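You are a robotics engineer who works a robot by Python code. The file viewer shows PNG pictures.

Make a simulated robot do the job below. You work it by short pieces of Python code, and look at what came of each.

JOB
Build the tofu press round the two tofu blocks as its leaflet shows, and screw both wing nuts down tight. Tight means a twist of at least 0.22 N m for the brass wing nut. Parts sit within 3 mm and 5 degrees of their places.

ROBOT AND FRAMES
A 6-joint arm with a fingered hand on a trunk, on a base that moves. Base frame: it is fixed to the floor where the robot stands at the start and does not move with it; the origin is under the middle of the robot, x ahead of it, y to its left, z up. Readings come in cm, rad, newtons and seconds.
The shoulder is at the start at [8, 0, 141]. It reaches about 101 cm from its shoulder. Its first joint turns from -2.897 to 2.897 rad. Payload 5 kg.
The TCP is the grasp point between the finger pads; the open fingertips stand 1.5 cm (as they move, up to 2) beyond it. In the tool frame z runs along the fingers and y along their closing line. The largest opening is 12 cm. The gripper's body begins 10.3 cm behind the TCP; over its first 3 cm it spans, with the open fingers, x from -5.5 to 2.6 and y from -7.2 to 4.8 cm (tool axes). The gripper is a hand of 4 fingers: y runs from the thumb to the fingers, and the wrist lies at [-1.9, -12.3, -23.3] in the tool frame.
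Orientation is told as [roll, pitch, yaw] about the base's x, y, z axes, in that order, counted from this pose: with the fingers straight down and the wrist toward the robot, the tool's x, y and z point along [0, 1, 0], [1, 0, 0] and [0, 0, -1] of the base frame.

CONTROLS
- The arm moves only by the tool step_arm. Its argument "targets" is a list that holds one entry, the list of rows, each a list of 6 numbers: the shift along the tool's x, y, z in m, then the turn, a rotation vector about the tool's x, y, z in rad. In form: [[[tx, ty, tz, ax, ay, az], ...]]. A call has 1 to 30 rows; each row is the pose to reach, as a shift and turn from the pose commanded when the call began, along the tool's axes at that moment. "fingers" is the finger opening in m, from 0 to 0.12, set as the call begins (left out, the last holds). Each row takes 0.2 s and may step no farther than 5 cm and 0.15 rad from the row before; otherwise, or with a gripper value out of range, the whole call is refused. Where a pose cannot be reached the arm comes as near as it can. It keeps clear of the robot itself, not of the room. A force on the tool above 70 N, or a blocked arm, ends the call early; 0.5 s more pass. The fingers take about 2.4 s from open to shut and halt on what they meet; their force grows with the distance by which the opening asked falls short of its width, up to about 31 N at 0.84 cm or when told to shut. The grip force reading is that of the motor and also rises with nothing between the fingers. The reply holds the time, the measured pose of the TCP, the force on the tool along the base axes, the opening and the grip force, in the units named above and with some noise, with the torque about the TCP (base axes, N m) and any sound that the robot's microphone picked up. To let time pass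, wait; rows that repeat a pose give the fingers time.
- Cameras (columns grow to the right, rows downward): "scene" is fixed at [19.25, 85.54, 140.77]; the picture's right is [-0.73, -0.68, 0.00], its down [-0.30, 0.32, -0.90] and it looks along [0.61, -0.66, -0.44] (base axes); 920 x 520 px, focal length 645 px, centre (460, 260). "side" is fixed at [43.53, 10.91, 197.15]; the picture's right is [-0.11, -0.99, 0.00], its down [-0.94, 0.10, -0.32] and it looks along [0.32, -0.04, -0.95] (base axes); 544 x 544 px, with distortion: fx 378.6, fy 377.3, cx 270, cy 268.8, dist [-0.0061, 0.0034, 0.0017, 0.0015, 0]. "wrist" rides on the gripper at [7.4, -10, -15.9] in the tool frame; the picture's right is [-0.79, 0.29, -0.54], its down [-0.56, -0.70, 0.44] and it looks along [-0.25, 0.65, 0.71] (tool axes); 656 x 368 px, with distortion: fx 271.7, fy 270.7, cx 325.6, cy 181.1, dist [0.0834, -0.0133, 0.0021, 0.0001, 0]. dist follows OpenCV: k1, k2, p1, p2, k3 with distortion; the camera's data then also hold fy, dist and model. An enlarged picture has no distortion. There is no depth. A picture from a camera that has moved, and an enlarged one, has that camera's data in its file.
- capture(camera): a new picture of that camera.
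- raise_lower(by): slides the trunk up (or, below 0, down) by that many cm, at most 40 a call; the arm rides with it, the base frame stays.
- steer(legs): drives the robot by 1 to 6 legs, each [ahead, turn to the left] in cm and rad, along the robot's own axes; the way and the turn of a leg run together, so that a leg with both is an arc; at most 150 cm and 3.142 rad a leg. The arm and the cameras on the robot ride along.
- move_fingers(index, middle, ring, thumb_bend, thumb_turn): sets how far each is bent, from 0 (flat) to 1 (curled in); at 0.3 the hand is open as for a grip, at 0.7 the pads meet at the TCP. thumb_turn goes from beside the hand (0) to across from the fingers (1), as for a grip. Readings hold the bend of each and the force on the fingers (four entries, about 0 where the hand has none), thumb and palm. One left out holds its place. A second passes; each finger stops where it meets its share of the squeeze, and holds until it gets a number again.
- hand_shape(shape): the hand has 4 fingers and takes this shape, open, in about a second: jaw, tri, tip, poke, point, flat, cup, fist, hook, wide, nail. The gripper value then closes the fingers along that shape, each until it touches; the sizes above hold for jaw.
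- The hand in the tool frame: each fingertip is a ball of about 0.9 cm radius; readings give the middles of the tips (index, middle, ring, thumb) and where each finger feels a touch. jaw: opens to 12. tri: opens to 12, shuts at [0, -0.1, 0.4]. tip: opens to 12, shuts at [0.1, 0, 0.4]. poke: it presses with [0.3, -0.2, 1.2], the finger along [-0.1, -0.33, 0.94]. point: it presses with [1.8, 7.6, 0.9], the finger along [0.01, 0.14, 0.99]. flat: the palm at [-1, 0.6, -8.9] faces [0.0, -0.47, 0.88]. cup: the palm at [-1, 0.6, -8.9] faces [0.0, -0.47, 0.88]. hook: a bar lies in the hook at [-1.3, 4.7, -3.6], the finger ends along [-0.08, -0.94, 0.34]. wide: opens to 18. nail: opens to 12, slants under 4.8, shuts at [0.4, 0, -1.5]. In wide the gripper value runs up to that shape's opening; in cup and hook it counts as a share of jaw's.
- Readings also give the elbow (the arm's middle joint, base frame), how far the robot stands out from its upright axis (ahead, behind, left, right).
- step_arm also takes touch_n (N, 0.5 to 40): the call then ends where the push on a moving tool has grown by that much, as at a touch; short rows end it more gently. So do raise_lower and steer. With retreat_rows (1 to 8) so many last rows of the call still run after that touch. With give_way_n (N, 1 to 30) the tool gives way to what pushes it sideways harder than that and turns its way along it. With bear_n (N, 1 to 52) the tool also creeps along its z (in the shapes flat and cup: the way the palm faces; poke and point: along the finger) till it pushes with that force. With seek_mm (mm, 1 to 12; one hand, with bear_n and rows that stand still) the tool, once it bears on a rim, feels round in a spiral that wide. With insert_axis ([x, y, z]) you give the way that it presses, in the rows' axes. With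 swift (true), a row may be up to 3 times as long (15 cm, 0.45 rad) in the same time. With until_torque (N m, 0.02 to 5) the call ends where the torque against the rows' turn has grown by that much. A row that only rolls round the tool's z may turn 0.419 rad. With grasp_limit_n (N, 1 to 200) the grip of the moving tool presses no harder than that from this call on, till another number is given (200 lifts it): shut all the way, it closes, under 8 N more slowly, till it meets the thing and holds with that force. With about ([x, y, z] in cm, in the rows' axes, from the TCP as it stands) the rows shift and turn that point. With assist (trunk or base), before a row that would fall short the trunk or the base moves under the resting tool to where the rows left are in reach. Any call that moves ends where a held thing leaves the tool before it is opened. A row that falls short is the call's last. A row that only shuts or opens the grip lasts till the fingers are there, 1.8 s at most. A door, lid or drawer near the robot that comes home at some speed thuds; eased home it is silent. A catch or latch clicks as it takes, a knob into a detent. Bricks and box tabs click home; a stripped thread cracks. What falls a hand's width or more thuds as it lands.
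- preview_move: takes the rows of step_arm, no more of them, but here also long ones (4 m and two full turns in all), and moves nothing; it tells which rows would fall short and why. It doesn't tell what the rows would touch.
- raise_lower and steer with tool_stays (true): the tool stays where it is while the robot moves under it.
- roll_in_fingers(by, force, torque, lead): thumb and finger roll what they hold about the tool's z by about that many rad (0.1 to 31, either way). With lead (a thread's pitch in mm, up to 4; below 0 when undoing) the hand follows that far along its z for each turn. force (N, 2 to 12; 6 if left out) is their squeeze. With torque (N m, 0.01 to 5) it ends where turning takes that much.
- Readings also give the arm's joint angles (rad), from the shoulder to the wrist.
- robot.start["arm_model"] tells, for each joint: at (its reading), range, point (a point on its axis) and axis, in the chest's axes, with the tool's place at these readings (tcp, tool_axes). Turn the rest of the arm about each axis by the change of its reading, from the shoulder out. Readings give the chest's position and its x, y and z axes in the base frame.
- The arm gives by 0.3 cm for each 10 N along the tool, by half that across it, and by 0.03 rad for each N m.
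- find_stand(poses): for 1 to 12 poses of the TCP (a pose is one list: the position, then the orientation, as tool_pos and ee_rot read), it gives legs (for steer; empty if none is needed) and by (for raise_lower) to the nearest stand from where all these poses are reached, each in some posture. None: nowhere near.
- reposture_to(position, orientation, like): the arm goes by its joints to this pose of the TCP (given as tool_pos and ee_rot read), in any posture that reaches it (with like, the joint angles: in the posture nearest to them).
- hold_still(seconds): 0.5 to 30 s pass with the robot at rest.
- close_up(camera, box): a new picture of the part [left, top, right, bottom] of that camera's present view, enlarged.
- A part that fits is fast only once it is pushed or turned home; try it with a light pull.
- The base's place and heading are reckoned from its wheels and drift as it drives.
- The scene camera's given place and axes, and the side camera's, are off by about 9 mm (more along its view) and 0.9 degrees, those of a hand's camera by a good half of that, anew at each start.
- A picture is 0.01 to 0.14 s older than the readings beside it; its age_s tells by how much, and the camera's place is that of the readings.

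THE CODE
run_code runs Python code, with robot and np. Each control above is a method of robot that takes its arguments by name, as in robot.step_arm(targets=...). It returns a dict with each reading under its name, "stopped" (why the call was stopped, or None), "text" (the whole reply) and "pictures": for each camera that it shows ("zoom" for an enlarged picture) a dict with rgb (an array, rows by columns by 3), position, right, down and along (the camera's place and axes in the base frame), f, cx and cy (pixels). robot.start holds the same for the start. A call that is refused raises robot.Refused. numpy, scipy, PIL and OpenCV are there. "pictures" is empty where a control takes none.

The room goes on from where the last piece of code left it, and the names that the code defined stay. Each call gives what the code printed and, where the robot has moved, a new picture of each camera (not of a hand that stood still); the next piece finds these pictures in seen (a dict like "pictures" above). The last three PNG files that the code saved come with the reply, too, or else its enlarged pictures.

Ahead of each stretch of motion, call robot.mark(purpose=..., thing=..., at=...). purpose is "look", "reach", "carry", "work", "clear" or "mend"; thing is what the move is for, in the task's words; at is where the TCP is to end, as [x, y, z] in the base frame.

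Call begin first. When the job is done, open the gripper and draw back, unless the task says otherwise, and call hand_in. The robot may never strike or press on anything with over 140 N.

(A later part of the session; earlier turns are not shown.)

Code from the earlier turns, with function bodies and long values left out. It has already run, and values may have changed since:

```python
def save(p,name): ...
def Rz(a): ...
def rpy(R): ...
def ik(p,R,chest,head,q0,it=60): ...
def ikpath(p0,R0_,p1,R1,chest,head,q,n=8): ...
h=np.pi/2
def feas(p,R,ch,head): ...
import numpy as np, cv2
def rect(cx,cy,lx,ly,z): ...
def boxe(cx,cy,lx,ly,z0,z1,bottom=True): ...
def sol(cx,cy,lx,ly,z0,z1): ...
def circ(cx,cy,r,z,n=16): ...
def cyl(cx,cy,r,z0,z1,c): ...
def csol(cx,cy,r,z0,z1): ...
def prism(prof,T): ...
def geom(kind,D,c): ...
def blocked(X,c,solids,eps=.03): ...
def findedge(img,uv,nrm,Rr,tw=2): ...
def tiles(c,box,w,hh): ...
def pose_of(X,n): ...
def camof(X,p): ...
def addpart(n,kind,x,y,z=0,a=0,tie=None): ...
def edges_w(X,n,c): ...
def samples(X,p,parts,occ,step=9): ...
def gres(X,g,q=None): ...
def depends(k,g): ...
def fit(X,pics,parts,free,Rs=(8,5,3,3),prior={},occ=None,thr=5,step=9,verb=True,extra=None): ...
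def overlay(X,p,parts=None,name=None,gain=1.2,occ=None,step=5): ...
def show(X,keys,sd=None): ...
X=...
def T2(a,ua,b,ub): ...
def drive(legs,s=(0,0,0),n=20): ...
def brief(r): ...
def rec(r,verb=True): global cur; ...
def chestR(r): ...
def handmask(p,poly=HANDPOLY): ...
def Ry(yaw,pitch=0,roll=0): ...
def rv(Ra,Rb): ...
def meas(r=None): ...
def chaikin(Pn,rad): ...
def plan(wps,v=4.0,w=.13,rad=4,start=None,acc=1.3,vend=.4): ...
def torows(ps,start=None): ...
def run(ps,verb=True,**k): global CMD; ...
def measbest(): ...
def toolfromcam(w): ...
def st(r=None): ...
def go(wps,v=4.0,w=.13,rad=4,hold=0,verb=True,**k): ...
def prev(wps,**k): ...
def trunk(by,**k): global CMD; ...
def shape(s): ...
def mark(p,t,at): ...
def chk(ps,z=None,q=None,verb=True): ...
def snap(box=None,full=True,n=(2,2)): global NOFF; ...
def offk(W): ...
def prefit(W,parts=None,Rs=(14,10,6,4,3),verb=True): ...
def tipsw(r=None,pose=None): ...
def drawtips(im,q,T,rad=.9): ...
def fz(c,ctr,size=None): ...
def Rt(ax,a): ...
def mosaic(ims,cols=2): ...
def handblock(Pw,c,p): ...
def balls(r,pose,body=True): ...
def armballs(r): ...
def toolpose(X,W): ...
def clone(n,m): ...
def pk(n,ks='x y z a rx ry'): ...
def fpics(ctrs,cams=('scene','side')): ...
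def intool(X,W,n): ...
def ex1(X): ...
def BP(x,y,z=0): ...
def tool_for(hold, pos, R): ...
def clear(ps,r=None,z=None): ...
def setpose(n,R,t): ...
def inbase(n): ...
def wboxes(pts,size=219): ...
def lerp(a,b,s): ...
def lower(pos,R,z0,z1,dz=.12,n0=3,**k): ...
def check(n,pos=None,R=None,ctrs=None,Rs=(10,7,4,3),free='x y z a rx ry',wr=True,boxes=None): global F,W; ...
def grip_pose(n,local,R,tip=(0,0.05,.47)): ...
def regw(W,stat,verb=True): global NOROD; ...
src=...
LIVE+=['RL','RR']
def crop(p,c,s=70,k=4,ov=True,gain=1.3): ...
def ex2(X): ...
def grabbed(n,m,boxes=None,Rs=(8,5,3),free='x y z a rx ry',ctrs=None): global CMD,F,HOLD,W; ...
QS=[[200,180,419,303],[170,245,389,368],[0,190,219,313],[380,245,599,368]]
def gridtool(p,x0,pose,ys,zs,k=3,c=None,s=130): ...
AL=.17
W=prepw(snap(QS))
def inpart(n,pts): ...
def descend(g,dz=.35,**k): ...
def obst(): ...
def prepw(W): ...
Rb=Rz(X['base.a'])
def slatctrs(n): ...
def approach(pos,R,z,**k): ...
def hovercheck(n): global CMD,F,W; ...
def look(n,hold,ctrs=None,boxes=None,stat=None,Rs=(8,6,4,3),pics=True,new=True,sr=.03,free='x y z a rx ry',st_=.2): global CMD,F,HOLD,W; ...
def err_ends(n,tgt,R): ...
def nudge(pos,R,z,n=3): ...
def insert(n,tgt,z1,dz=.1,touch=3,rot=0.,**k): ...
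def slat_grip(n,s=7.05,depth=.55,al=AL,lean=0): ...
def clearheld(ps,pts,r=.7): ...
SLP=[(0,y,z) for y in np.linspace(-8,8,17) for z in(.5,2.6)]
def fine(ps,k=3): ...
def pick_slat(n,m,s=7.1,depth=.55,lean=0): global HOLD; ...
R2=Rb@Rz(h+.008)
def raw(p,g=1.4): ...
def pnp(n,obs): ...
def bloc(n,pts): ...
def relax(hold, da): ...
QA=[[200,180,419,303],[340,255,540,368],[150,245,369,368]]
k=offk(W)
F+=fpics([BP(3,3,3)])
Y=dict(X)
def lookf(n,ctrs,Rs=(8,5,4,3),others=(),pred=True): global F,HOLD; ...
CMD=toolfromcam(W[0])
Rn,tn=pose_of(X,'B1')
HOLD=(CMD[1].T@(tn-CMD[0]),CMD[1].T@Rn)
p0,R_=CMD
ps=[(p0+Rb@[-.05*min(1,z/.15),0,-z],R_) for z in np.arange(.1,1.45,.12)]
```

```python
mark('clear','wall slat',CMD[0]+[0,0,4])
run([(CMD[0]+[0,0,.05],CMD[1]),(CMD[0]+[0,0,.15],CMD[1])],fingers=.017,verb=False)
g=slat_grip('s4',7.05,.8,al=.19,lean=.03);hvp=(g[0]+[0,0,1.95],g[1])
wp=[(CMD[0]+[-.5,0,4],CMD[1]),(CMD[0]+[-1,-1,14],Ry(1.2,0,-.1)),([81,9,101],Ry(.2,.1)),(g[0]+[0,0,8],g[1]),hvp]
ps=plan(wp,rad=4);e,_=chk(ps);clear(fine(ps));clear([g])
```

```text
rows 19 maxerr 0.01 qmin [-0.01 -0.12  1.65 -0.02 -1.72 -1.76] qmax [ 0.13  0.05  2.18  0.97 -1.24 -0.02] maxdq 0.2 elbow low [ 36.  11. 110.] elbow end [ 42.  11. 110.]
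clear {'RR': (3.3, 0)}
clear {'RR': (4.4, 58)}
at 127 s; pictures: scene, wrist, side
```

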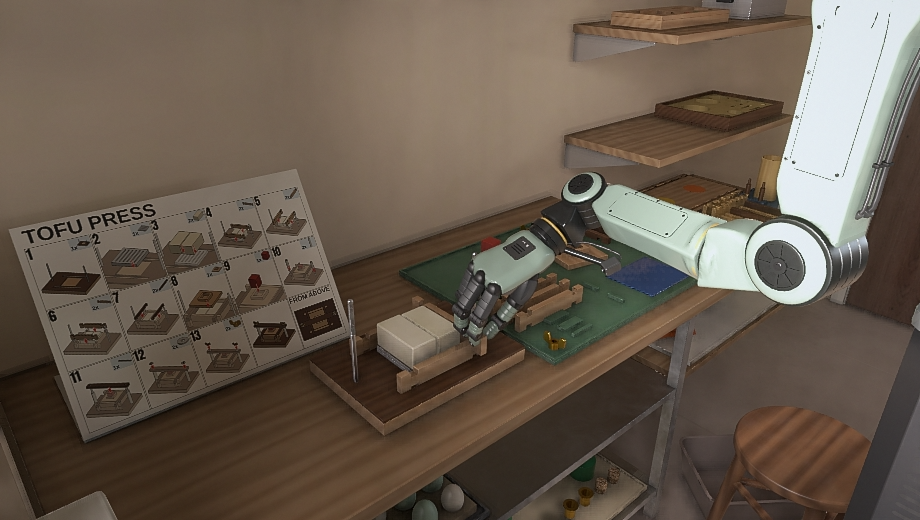

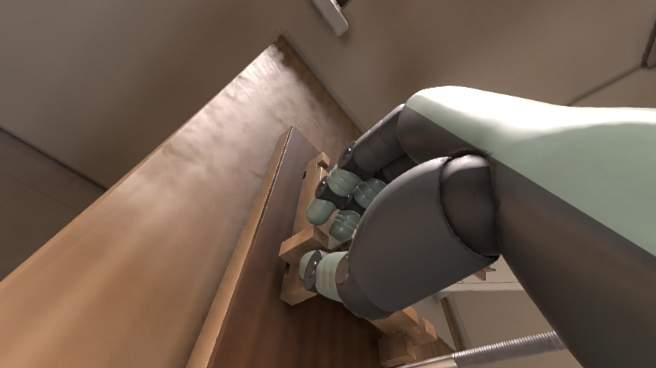

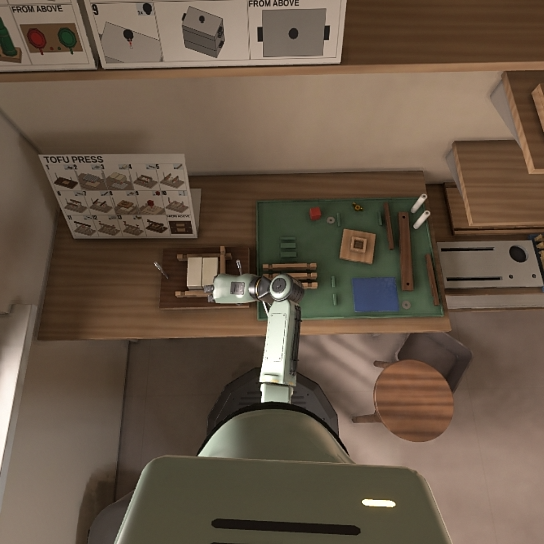

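```python
wp=[(CMD[0]+[-.7,0,5],CMD[1]),([75,9,93],Ry(.7,0,-.1)),(g[0]+[-.5,0,7],g[1]),hvp]
ps=plan(wp,rad=4);e,_=chk(ps);clear(fine(ps))
mark('reach','wall slat',g[0])
if e<.1:
    run(ps[:4],verb=False);run(ps[4:],fingers=.015)
    F=fpics([BP(0,-3,3),BP(0,3,3)])
    for n in('B1','A1','A2'):fit(X,F,[n],pk(n),Rs=(6,4,3),step=6,verb=False);print(n,*inbase(n))
    save(overlay(X,F[0],step=10),'a.png');save(overlay(X,F[2],step=10),'b.png')
    hovercheck('s4')
    p=fz('scene',pose_of(X,'s6')[1]+[0,3,1]);save(mosaic([crop(p,pose_of(X,'s6')[1]+Rz(X['s6.a'])@[0,s_,.7],70,4,False) for s_ in(6.1,-6.1)]),'c.png')
```

```text
rows 18 maxerr 0.01 qmin [ 0.01 -0.18  1.65 -0.02 -1.52 -1.76] qmax [ 0.21  0.04  2.02  0.97 -1.24 -0.02] maxdq 0.16 elbow low [ 36.  12. 110.] elbow end [ 42.  11. 110.]
clear {'RR': (2.3, 6)}
stop None t 131.6 pos [83.52, 7.57, 85.31] rot [-0.029, 0.188, -0.095] F [0.9, 0.9, 0.6] M [0.02, 0.0, 0.0] w 1.77 grip 0.0 [0.0, 0.1, 0.0, 0.0, 0.0, 0.0] 
  tips [[1.12, 1.67, 0.53], [-1.08, 1.6, 0.33], [-3.33, -0.78, -6.42], [0.03, -1.78, 0.37]] q [0.012, 0.037, 0.0, 1.656, -0.014, -1.234, -0.028] trunk 150.79 ["joints allow a turn about the tool's z of: [2.443, -2.094]"]
B1 [ 0.027 -6.093  1.162] [-0.     0.011  1.583]
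A1 [ 6.124  0.074 -0.421] [ 0.001 -0.012  0.007]
A2 [-6.081 -0.07  -0.411] [ 0.001 -0.017  0.006]
n 1436 med 0.28 inl 0.95
o38.0=-0.067  o38.1=0.037  o38.2=0.124  o38.3=-0.001  o38.4=0.000  o38.5=-0.000
n 499 med 0.3 inl 0.97
slat moved [-0.002  0.001  0.   ] 0.00044075784299633936
tool [83.421  7.539 85.4  ] [-0.028  0.19  -0.096] cmd [83.577  7.372 85.311] [-0.031  0.19  -0.101]
[[ 1.455  8.345  3.552]
 [ 1.434  6.152  3.821]
 [ 0.381  4.089 10.957]
 [-1.897  7.263  4.39 ]]
at 132 s; pictures: scene, wrist, side, a.png, b.png, c.png
```

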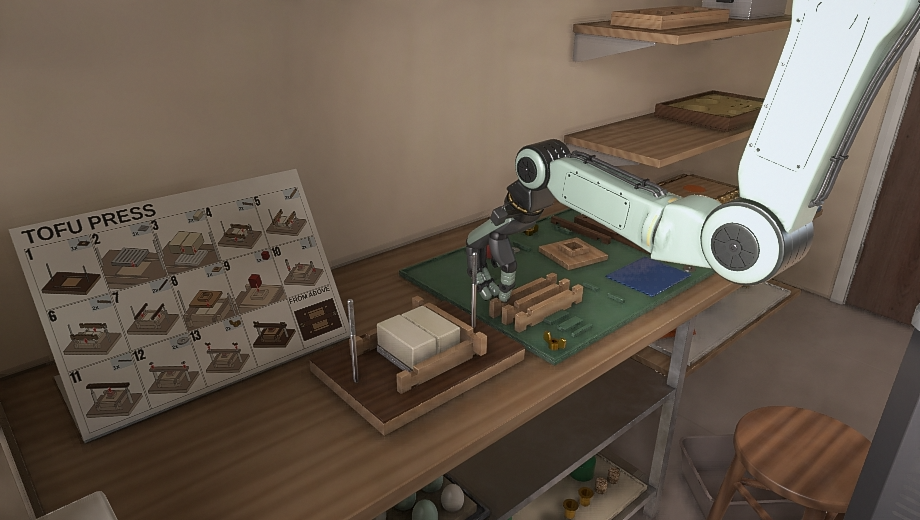

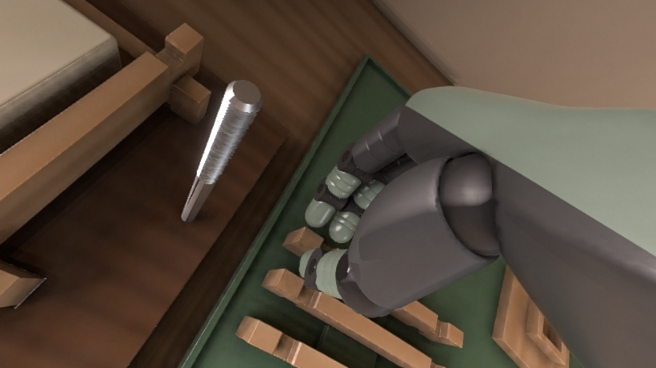

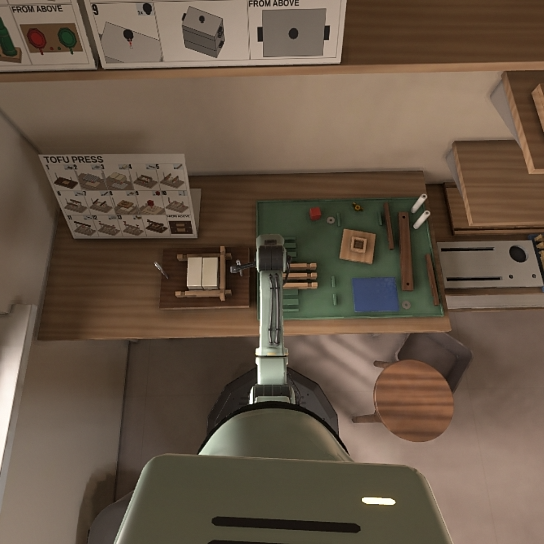

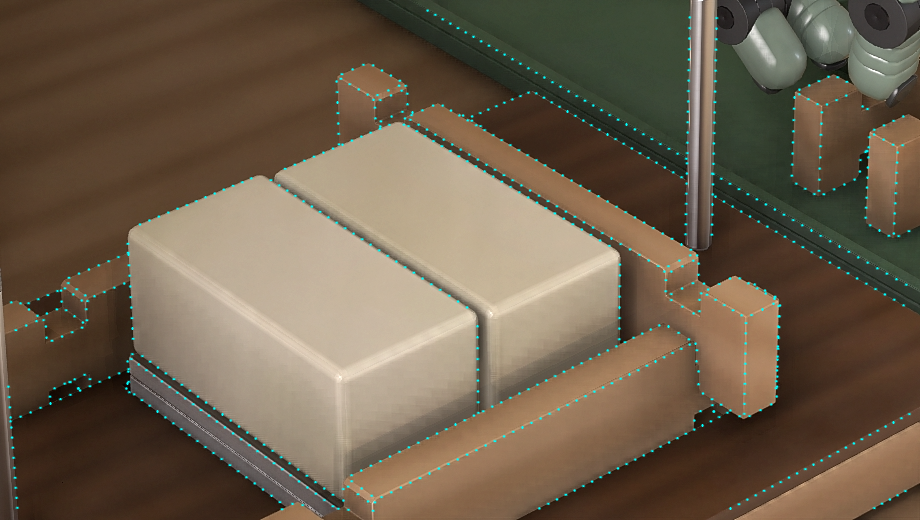

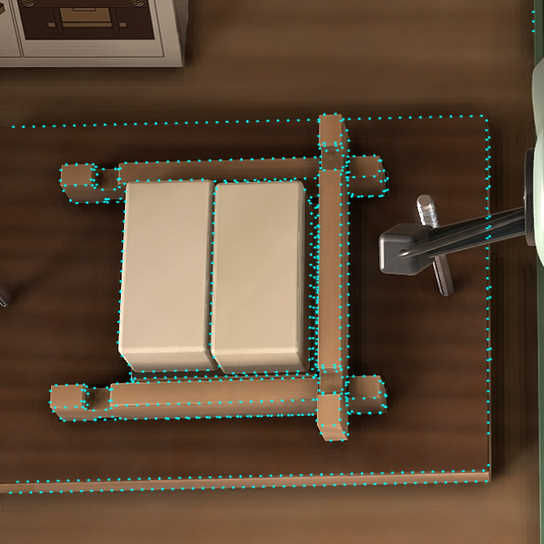

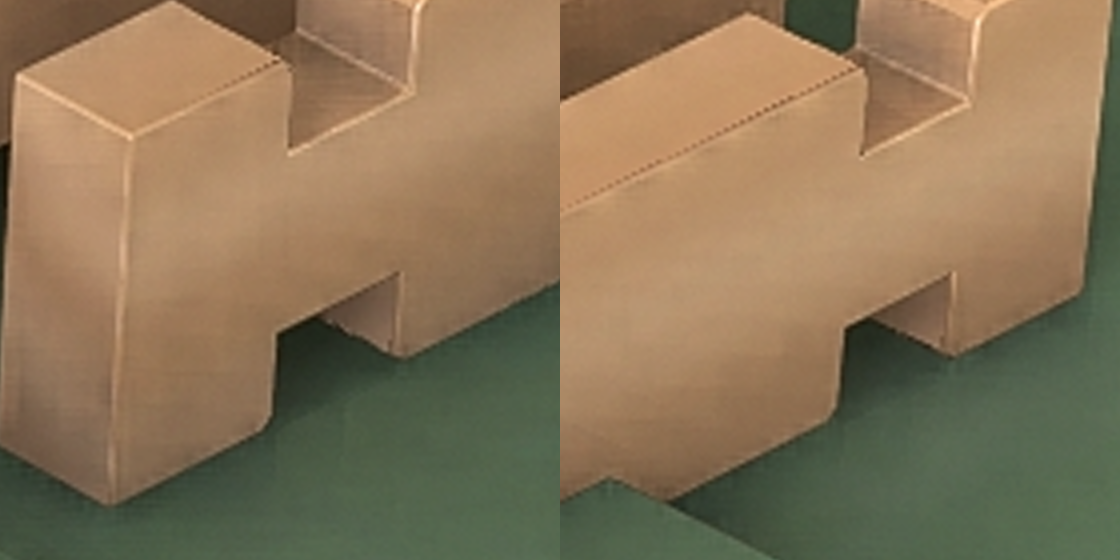

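```python
src=src.replace("lo=nt(-b,-a,1e-3)+nt(a,b,1e-3)","lo=nt(-b,-a,k)+nt(a,b,k)");open('vis.py','w').write(src);exec(src)
Z2=1.162
import re
def touches(r=None):
    r=r or cur;l=[x for x in r['text'].split('\n') if x.startswith('touch:')]
    return np.array([[float(v) for v in m.split(',')] for m in re.findall(r'\[(-?[\d.]+, -?[\d.]+, -?[\d.]+)\]',l[0])]) if l else np.zeros((0,3))
def pick_slat(n,m,s=7.1,depth=.55,lean=0,al=AL,force=20):
    global HOLD
    g=slat_grip(n,s,depth,al=al,lean=lean);mark('reach','wall slat',g[0])
    r=descend(g,touch_n=4,verb=False)
    if r['stopped']:st();return False
    run([g]*2,fingers=0,grasp_limit_n=force)
    X[n+'.ry']=.14
    grabbed(n,m,boxes=QS,ctrs=[pose_of(X,n)[1]+[0,2,2]],Rs=(10,8,6,4,3))
    print('touch in slat',inpart(m,touches()@CMD[1].T+CMD[0]))
    save(overlay(X,F[0],step=10),'a.png');save(mosaic([overlay(X,p,step=10) for p in W[1:]]),'c.png');return True
R2=Rb@Rz(h+.011)
if pick_slat('s4','B2',7.05,.8,0.01,.19):
    hv=tool_for(HOLD,BP(-.2,X['gx']+.3,6.3),R2@Rt(0,-.02));print(hv[0],rpy(hv[1]))
    fin=tool_for(HOLD,BP(0,X['gx'],Z2),R2);chk([fin]);clear([fin])
```

```text
stop None t 134.8 pos [83.74, 7.23, 83.37] rot [-0.015, 0.185, -0.101] F [1.1, 0.6, -0.1] M [0.05, -0.03, 0.03] w 0.95 grip 20.2 [9.4, 8.2, 0.0, 0.1, 17.0, 0.0] 
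  tips [[1.21, 1.2, 0.48], [-1.08, 1.29, 0.33], [-3.28, -0.65, -7.41], [0.03, -1.35, 0.2]] q [0.023, 0.042, 0.0, 1.592, -0.002, -1.173, -0.03] trunk 150.79 ['mean force: [0.28, 0.04, 0.25]', 'touch: [[1.17, 0.46, 0.43], [-1.2, 0.62, 0.49], -, [0.01, -0.57, 0.18]]', "joints allow a turn about the tool's z of: [2.269, -1.92]"]
n 950 med 0.28 inl 0.97
o39.0=-0.069  o39.1=-0.002  o39.2=0.089  o39.3=-0.001  o39.4=-0.000  o39.5=-0.000
n 444 med 0.31 inl 0.97
moved [-0.068  0.     0.104] 0.024 0.014 0.174 tool [83.62   7.322 83.31 ] [-0.016  0.188 -0.101] cmd [83.572  7.372 83.361] [-0.01   0.19  -0.097]
hold [-7.017  0.257  2.325]
touch in slat [[ 0.485  8.197  1.796]
 [ 0.57   5.823  1.762]
 [-0.577  7.073  2.074]]
[76.199 34.55  91.308] [-0.032  0.013  1.456]
rows 1 maxerr 0.0 qmin [-0.36  0.09  1.57  0.59 -1.42 -1.22] qmax [-0.36  0.09  1.57  0.59 -1.42 -1.22] maxdq 0 elbow low [ 44.  13. 111.] elbow end [ 44.  13. 111.]
clear {'RL': (1.7, 40)}
at 135 s; pictures: scene, wrist, side, a.png, c.png
```

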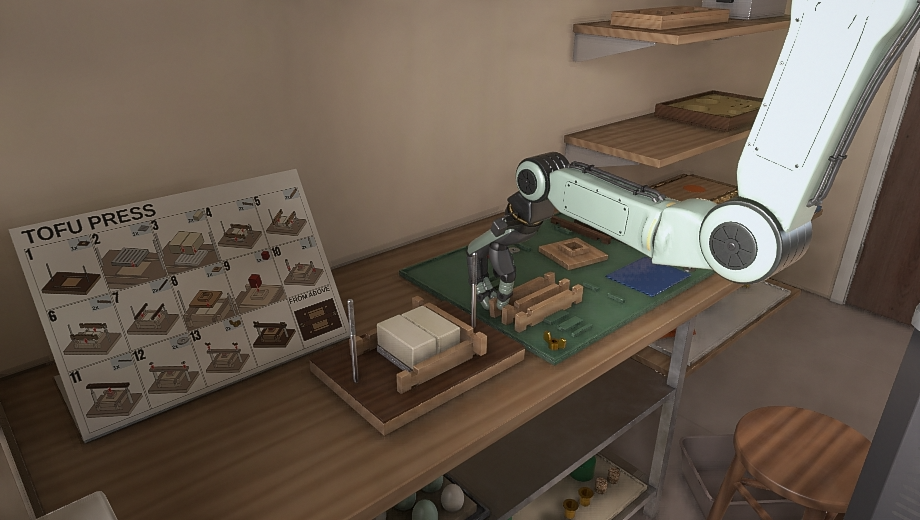

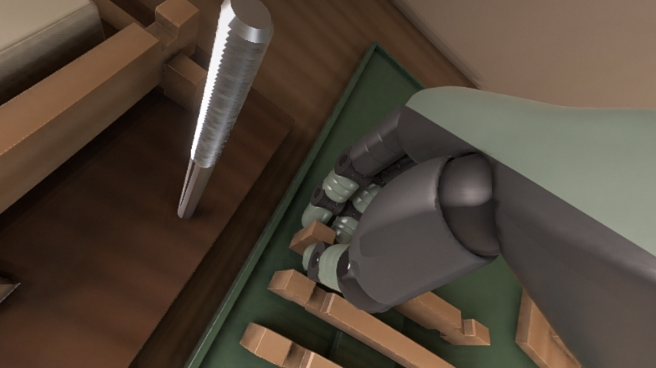

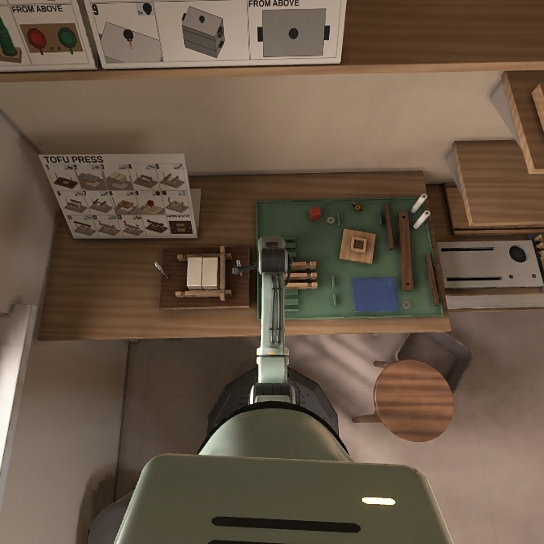

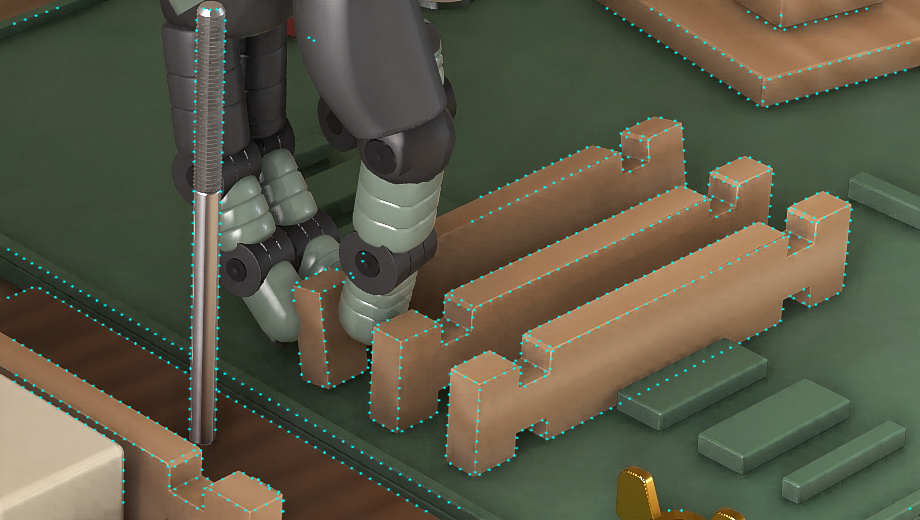

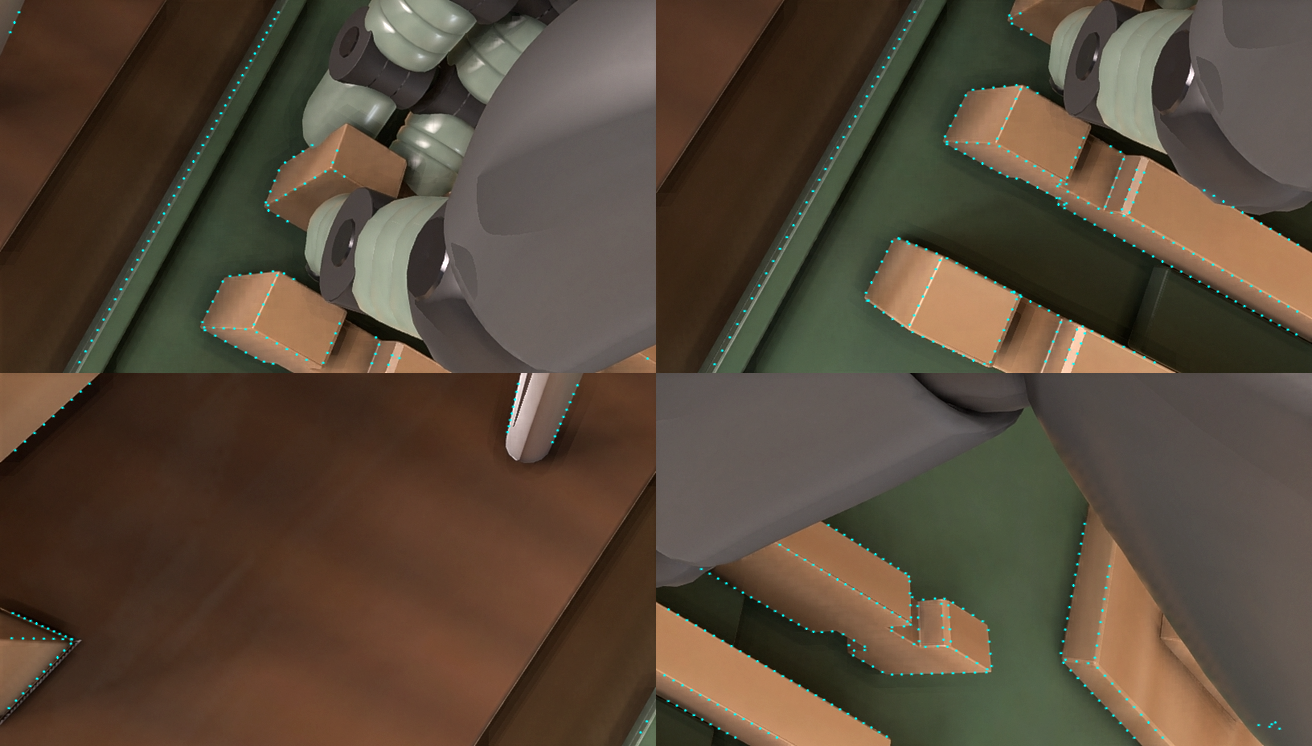

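```python
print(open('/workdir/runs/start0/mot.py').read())
print(CMD, HOLD, LIVE)
st()
```

```text
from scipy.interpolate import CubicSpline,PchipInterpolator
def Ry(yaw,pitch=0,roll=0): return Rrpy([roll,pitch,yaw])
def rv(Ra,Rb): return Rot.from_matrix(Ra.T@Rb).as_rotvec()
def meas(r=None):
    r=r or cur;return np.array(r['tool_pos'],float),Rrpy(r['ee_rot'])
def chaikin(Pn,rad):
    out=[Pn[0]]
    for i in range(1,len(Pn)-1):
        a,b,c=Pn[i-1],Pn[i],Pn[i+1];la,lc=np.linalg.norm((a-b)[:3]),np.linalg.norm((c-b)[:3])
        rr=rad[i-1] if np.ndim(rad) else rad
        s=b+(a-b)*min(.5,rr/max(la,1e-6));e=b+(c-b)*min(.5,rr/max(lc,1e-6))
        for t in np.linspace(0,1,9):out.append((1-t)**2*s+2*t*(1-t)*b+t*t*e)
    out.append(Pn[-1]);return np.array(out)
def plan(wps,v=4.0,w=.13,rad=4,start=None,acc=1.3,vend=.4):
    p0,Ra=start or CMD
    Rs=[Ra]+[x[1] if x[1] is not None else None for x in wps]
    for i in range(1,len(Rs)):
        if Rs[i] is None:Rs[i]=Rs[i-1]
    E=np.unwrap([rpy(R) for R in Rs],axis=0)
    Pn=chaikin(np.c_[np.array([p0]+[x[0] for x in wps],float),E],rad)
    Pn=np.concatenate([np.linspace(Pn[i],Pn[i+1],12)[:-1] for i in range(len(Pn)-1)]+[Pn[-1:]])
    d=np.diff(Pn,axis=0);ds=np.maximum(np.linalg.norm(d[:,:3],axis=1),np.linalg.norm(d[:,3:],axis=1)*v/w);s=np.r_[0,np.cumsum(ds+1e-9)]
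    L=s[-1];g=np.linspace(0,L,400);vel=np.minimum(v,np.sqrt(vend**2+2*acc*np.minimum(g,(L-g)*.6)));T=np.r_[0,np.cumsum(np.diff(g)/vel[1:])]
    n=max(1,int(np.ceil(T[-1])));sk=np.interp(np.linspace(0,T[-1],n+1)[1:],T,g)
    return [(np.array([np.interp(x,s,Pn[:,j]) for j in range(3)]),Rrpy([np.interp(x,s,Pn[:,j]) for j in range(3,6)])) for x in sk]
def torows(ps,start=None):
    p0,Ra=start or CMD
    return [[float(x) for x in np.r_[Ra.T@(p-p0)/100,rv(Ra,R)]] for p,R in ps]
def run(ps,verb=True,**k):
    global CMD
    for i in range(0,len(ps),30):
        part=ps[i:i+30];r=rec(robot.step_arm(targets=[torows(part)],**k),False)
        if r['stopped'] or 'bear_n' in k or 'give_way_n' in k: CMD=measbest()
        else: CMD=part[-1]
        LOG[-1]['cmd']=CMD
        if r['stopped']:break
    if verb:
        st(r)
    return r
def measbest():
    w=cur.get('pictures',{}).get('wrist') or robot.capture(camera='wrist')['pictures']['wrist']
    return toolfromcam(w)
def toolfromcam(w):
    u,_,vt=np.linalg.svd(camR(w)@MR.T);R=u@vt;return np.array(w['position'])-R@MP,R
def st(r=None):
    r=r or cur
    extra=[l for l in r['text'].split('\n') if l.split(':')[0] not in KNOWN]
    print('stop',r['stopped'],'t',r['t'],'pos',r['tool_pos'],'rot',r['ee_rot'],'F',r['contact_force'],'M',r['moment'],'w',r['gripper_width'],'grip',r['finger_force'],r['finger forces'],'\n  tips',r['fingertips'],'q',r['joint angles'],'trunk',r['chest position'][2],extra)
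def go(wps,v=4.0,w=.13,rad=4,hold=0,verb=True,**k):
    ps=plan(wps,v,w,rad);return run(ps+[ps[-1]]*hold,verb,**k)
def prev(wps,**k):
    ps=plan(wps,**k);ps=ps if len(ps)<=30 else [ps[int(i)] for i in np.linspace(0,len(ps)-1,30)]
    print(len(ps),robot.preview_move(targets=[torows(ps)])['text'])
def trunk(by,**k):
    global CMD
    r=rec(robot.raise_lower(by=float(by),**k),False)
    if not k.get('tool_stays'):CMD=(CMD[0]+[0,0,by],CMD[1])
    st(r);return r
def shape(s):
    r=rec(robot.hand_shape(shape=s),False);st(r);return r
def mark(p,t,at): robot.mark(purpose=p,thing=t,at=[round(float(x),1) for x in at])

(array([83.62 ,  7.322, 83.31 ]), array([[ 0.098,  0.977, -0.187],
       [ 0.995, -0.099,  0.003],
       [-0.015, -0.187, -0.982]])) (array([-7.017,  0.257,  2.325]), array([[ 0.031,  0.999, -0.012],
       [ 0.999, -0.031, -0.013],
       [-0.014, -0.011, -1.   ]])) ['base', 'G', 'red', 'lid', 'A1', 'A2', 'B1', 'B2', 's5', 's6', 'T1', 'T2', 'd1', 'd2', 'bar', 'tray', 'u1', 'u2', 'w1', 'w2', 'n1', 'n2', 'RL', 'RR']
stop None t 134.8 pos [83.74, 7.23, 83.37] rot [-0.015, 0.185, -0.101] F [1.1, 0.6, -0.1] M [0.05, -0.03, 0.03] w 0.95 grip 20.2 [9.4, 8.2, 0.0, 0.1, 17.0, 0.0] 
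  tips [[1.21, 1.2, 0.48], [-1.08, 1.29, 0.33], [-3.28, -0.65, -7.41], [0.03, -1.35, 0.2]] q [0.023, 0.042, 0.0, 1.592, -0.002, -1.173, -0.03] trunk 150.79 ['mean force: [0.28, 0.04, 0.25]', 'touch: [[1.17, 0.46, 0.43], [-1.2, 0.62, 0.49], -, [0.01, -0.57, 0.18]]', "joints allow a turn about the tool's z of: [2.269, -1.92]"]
at 135 s; pictures: none, as the robot has not moved
```

```python
import types
import inspect
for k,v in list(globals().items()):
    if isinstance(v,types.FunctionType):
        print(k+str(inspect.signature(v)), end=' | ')
print()
wp=[(CMD[0]+[0,-1,12],CMD[1]),([86,10,102.3],lerp(CMD,hv,.3)[1]),(np.r_[hv[0][:2]+[1,0],102.3],hv[1]),(hv[0]+[0,0,6],hv[1]),hv]
wp[0]=(CMD[0]+[0,0,9],CMD[1])
ps=plan(wp);chk(ps);clear(ps);clearheld(ps,SLP)
for p,R in ps: print(p.round(1),np.round(rpy(R),2), (p+R@HOLD[0]).round(1))
```

```text
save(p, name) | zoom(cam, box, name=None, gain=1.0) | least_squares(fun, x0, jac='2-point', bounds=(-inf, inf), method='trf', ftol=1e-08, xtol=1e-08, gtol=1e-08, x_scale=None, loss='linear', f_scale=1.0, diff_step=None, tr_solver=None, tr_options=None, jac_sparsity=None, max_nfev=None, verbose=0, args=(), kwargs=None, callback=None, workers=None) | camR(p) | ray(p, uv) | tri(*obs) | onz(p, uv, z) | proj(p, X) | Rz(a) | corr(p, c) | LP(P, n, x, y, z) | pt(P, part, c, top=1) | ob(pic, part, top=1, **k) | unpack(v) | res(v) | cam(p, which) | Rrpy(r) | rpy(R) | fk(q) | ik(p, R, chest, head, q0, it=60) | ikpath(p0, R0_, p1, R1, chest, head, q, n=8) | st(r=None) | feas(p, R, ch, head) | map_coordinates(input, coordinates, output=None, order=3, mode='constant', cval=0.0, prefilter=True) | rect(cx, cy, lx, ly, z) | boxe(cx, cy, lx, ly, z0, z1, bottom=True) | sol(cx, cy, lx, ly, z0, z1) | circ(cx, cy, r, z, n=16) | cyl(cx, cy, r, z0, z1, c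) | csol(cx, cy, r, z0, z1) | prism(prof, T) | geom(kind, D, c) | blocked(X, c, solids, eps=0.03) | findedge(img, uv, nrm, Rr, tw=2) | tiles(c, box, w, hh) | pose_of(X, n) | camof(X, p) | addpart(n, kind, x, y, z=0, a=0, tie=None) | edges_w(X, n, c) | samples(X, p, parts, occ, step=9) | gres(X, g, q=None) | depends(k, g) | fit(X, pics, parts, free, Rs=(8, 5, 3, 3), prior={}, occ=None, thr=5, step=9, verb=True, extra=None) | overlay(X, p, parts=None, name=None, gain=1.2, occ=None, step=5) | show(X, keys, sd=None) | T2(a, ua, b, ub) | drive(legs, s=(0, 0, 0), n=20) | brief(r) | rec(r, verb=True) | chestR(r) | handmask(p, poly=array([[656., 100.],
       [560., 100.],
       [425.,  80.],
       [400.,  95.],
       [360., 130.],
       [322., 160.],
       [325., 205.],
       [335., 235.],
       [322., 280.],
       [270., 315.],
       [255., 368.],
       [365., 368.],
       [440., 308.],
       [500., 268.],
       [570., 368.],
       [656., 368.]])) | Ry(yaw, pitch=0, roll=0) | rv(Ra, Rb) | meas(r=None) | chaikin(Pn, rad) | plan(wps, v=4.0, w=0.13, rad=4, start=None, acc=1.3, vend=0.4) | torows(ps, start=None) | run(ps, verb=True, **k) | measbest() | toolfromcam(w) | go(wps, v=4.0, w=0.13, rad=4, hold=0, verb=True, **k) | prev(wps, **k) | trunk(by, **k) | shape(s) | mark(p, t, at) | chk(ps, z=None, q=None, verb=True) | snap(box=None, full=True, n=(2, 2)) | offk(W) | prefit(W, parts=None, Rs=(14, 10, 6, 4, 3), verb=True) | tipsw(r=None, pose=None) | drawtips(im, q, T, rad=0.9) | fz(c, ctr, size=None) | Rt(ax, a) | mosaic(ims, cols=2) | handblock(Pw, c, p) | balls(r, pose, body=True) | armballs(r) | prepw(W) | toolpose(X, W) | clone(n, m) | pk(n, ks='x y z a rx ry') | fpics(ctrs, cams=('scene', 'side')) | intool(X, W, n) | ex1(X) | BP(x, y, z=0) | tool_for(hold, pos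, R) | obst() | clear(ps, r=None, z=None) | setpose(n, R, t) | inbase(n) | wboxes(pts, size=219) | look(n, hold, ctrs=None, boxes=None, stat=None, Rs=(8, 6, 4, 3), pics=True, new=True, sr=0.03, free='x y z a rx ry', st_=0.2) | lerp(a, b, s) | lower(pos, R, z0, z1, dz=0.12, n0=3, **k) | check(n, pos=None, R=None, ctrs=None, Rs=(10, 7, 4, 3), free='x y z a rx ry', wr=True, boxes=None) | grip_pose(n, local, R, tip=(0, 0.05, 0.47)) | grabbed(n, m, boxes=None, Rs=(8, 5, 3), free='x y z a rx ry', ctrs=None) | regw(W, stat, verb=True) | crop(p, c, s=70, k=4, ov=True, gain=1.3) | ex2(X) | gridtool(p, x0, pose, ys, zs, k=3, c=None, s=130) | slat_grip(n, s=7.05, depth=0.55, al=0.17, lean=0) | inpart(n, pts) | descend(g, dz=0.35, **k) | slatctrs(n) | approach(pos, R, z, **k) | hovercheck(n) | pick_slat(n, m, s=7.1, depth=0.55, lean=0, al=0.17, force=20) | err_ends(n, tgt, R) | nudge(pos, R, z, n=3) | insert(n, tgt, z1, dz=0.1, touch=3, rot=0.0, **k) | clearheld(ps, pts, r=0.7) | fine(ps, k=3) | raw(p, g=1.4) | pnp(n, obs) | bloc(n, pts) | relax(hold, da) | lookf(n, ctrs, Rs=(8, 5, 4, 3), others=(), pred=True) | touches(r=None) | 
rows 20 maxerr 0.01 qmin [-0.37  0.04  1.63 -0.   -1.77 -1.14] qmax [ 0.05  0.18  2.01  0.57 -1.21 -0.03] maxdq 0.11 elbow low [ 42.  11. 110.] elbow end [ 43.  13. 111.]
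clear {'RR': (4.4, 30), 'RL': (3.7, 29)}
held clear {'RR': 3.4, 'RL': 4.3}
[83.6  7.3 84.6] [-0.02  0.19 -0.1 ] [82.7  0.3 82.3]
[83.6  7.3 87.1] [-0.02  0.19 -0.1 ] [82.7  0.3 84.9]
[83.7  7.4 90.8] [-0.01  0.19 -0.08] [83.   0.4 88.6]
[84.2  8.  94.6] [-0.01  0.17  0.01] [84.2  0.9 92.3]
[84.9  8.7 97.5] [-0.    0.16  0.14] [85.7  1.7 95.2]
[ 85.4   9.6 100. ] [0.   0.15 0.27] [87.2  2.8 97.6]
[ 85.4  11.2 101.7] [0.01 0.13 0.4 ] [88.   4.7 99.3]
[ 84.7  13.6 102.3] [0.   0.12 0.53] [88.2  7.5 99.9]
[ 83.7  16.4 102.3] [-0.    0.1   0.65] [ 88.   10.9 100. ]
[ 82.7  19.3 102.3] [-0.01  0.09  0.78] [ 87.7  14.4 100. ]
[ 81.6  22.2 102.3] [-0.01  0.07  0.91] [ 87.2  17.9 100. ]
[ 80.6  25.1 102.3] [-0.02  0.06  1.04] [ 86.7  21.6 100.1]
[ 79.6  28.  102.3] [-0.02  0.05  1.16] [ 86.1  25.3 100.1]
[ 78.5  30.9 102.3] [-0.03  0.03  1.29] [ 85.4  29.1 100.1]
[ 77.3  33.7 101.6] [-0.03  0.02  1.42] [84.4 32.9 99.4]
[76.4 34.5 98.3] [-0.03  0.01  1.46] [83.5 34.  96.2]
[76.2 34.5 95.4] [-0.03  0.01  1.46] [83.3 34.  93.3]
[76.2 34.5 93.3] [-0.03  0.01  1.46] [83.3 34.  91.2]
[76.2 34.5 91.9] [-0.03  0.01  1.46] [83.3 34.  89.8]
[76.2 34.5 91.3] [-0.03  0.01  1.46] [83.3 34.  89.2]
at 135 s; pictures: none, as the robot has not moved
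```

```python
mark('carry','wall slat',fin[0])
r=run(ps)
lookf('B2',[BP(-6,6.1,7),BP(6,6.1,7)])
print(err_ends('B2',BP(0,X['gx'],Z2),R2))
print('touch',inpart('B2',touches()@CMD[1].T+CMD[0]))
```

```text
stop None t 139.1 pos [76.26, 34.46, 91.48] rot [-0.03, 0.009, 1.453] F [-0.6, 0.4, -0.9] M [0.01, 0.06, 0.04] w 0.85 grip 19.7 [9.4, 7.4, 0.0, 0.0, 16.9, 0.0] 
  tips [[1.04, 1.12, 0.54], [-1.19, 1.13, 0.4], [-3.26, -0.5, -7.71], [-0.05, -1.33, 0.28]] q [-0.37, 0.082, 0.0, 1.73, 0.572, -1.522, -1.134] trunk 150.79 ['touch: [[1.07, 0.48, 0.51], [-1.16, 0.62, 0.43], -, [0.0, -0.64, 0.32]]', "joints allow a turn about the tool's z of: [2.618, -1.047]"]
n 397 med 0.35 inl 0.99
B2 [-0.144  6.303  6.331] [-0.01  -0.014  1.567]
[array([0.303, 0.141, 5.101]), array([0.091, 0.143, 5.237])]
touch [[ 0.503  8.176  1.596]
 [ 0.61   5.947  1.722]
 [-0.628  7.129  1.84 ]]
at 139 s; pictures: scene, wrist, side, a.png, b.png
```

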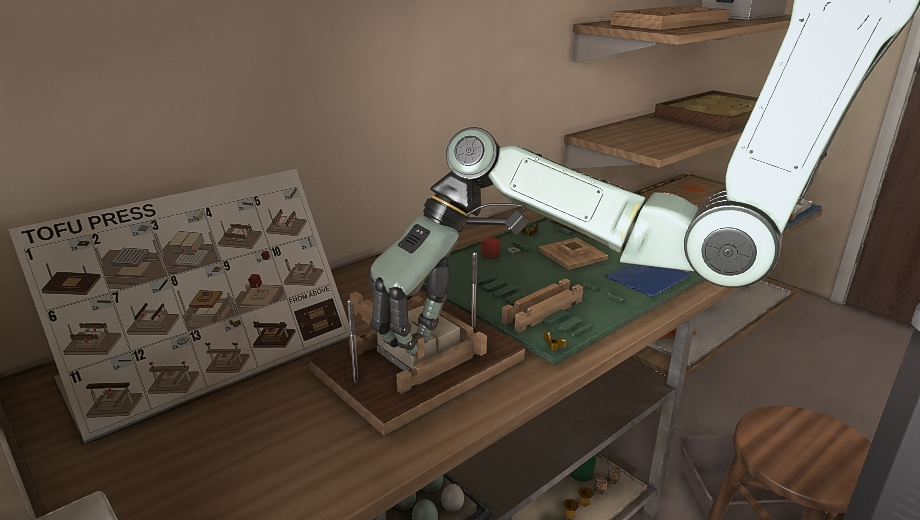

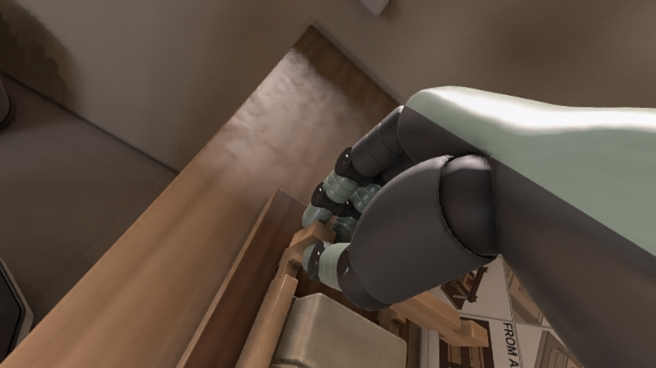

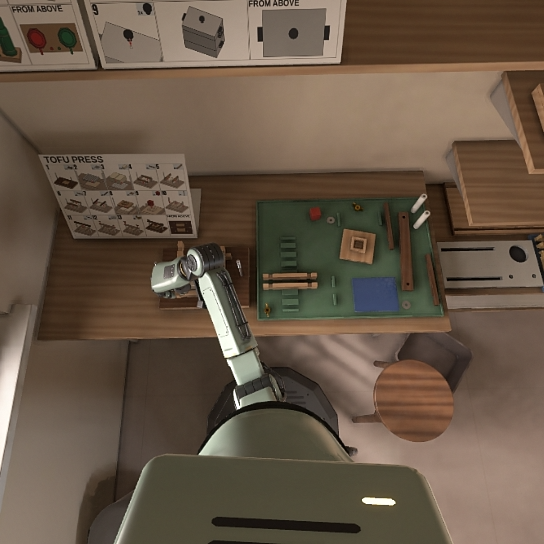

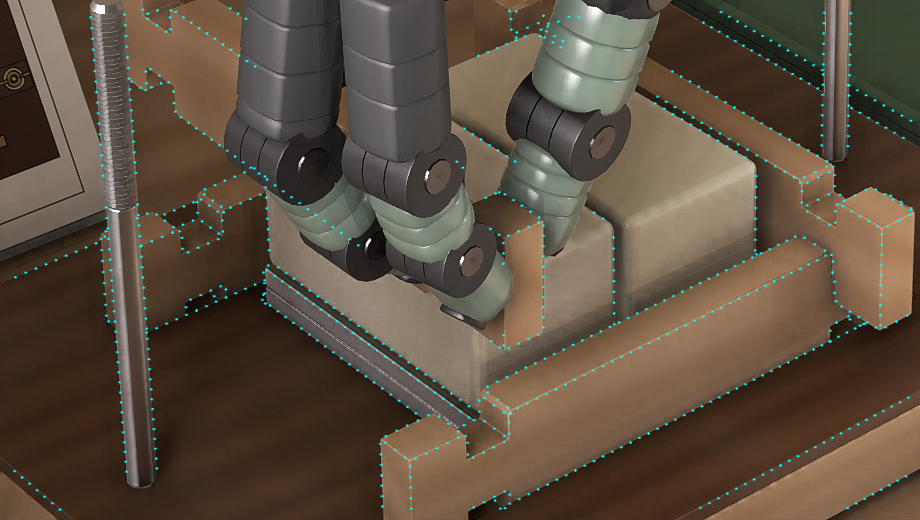

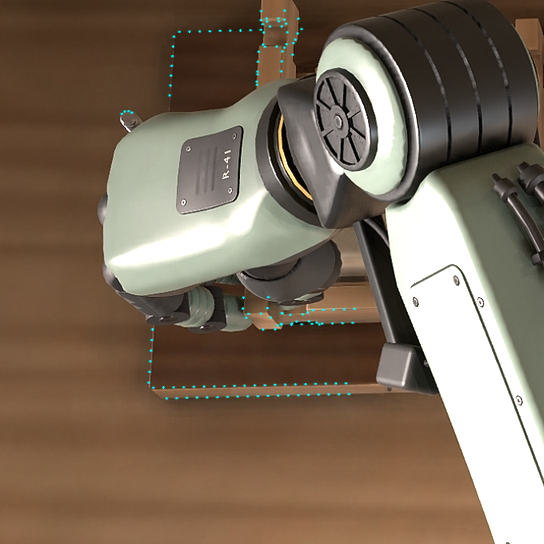

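```python
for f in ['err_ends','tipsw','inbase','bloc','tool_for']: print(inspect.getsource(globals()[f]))
print('tips in slat',inpart('B2',tipsw(pose=CMD)))
look('B2',HOLD,boxes=QA,ctrs=[BP(-6,6.1,6),BP(6,6.1,6)],sr=.01)
print(err_ends('B2',BP(0,X['gx'],Z2),R2))
print('tips in slat',inpart('B2',tipsw(pose=CMD)))
for n in ['A1','A2','B1']:print(n,*inbase(n))
```

```text
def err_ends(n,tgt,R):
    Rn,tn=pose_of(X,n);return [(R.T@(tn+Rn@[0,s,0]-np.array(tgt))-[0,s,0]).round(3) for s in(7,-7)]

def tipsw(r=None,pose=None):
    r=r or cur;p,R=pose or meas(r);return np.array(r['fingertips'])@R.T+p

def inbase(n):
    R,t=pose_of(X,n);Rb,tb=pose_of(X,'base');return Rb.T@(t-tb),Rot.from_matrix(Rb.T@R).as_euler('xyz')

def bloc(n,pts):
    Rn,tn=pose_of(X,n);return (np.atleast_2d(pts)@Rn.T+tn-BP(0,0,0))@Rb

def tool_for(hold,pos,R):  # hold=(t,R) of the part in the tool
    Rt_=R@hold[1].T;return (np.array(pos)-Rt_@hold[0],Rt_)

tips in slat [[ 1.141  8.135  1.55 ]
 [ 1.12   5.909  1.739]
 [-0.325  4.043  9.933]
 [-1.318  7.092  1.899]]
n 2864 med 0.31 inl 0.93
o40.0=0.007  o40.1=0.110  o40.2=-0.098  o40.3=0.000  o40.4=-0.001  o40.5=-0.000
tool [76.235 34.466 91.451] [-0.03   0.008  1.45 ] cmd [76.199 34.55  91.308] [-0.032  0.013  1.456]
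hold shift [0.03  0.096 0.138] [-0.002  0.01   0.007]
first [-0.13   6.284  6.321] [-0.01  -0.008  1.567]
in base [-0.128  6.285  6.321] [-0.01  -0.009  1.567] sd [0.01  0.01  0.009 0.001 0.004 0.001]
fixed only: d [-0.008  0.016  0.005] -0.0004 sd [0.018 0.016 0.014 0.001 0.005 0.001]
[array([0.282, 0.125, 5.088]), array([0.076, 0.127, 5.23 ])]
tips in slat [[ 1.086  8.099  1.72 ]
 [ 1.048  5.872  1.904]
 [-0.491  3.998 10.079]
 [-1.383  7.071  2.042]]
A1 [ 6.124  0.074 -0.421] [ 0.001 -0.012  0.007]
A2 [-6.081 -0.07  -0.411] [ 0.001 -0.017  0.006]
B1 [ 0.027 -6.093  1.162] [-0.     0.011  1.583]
at 139 s; pictures: a.png, c.png
```

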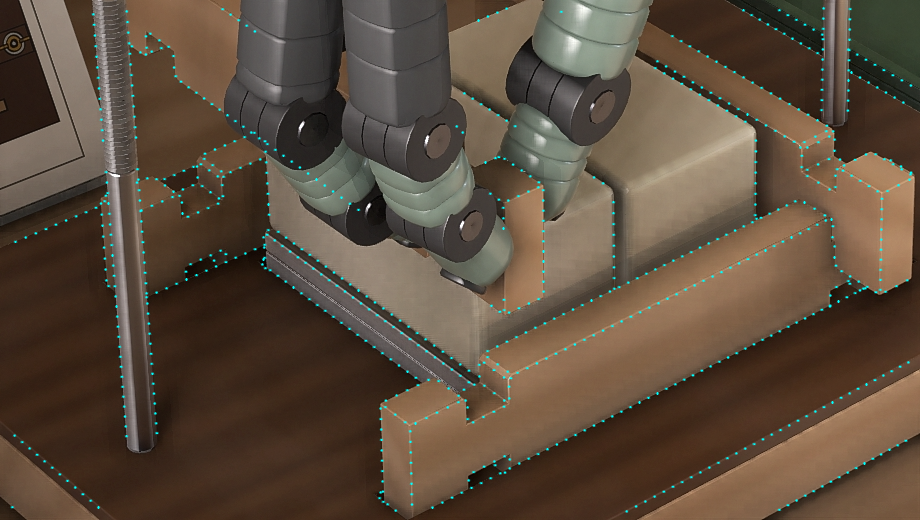

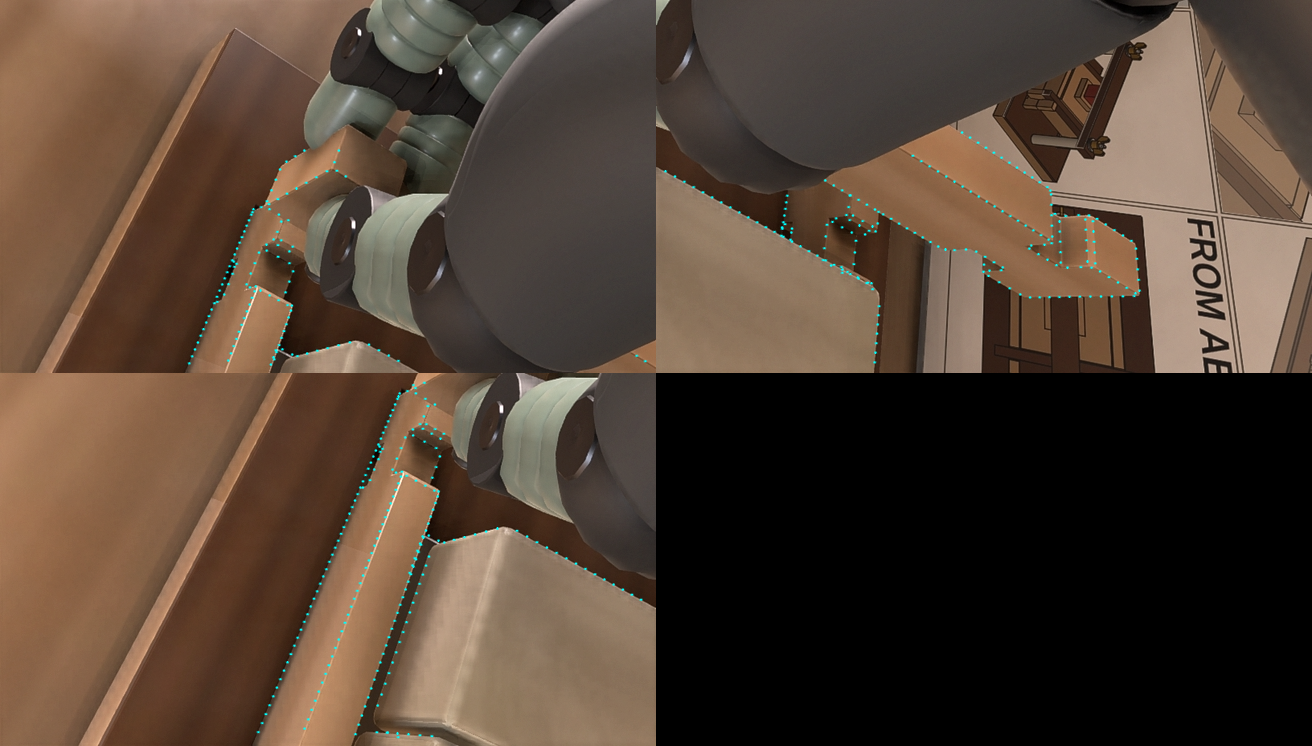

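```python
tg=BP(-.02,6.11,Z2)
R2a=R2@Rt(0,.005)
a=tool_for(HOLD,tg+[0,0,1.3],R2a)
ps=plan([(a[0]+[0,0,1.8],a[1]),a],v=1.0,w=.04,rad=.3,acc=.5,vend=.2);chk(ps);clear(ps)
run(ps)
look('B2',HOLD,boxes=QA,ctrs=[BP(-6,6.1,3),BP(6,6.1,3)],sr=.01)
print(err_ends('B2',tg,R2))
```

```text
rows 6 maxerr 0.01 qmin [-0.37  0.09  1.61  0.58 -1.52 -1.2 ] qmax [-0.36  0.09  1.71  0.58 -1.46 -1.14] maxdq 0.03 elbow low [ 43.  13. 111.] elbow end [ 44.  13. 111.]
clear {'RL': (2.0, 40)}
stop None t 140.6 pos [76.43, 34.18, 87.43] rot [-0.02, 0.016, 1.469] F [0.0, -0.2, -0.4] M [0.04, 0.05, 0.0] w 0.85 grip 20.0 [9.4, 7.4, 0.0, 0.0, 16.8, 0.0] 
  tips [[1.04, 1.12, 0.54], [-1.19, 1.13, 0.4], [-3.26, -0.5, -7.71], [-0.05, -1.33, 0.28]] q [-0.363, 0.091, 0.0, 1.609, 0.581, -1.45, -1.211] trunk 150.79 ['touch: [[1.13, 0.47, 0.54], [-1.16, 0.65, 0.44], -, [0.07, -0.54, 0.33]]', "joints allow a turn about the tool's z of: [2.967, -1.396]"]
n 2261 med 0.3 inl 0.9
o41.0=0.004  o41.1=0.005  o41.2=0.030  o41.3=0.000  o41.4=-0.001  o41.5=-0.001
tool [76.465 34.23  87.557] [-0.022  0.015  1.467] cmd [76.354 34.194 87.7  ] [-0.015  0.017  1.464]
hold shift [ 0.018 -0.027 -0.022] [0.    0.002 0.001]
first [0.081 6.156 2.39 ] [-0.001 -0.001  1.585]
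in base [0.084 6.152 2.391] [-0.002  0.001  1.585] sd [0.01  0.011 0.01  0.001 0.004 0.001]
fixed only: d [-0.006  0.01   0.006] -0.0003 sd [0.019 0.016 0.015 0.001 0.005 0.002]
[array([ 0.017, -0.105,  1.217]), array([ 0.065, -0.105,  1.24 ])]
at 141 s; pictures: scene, wrist, side, a.png, c.png
```

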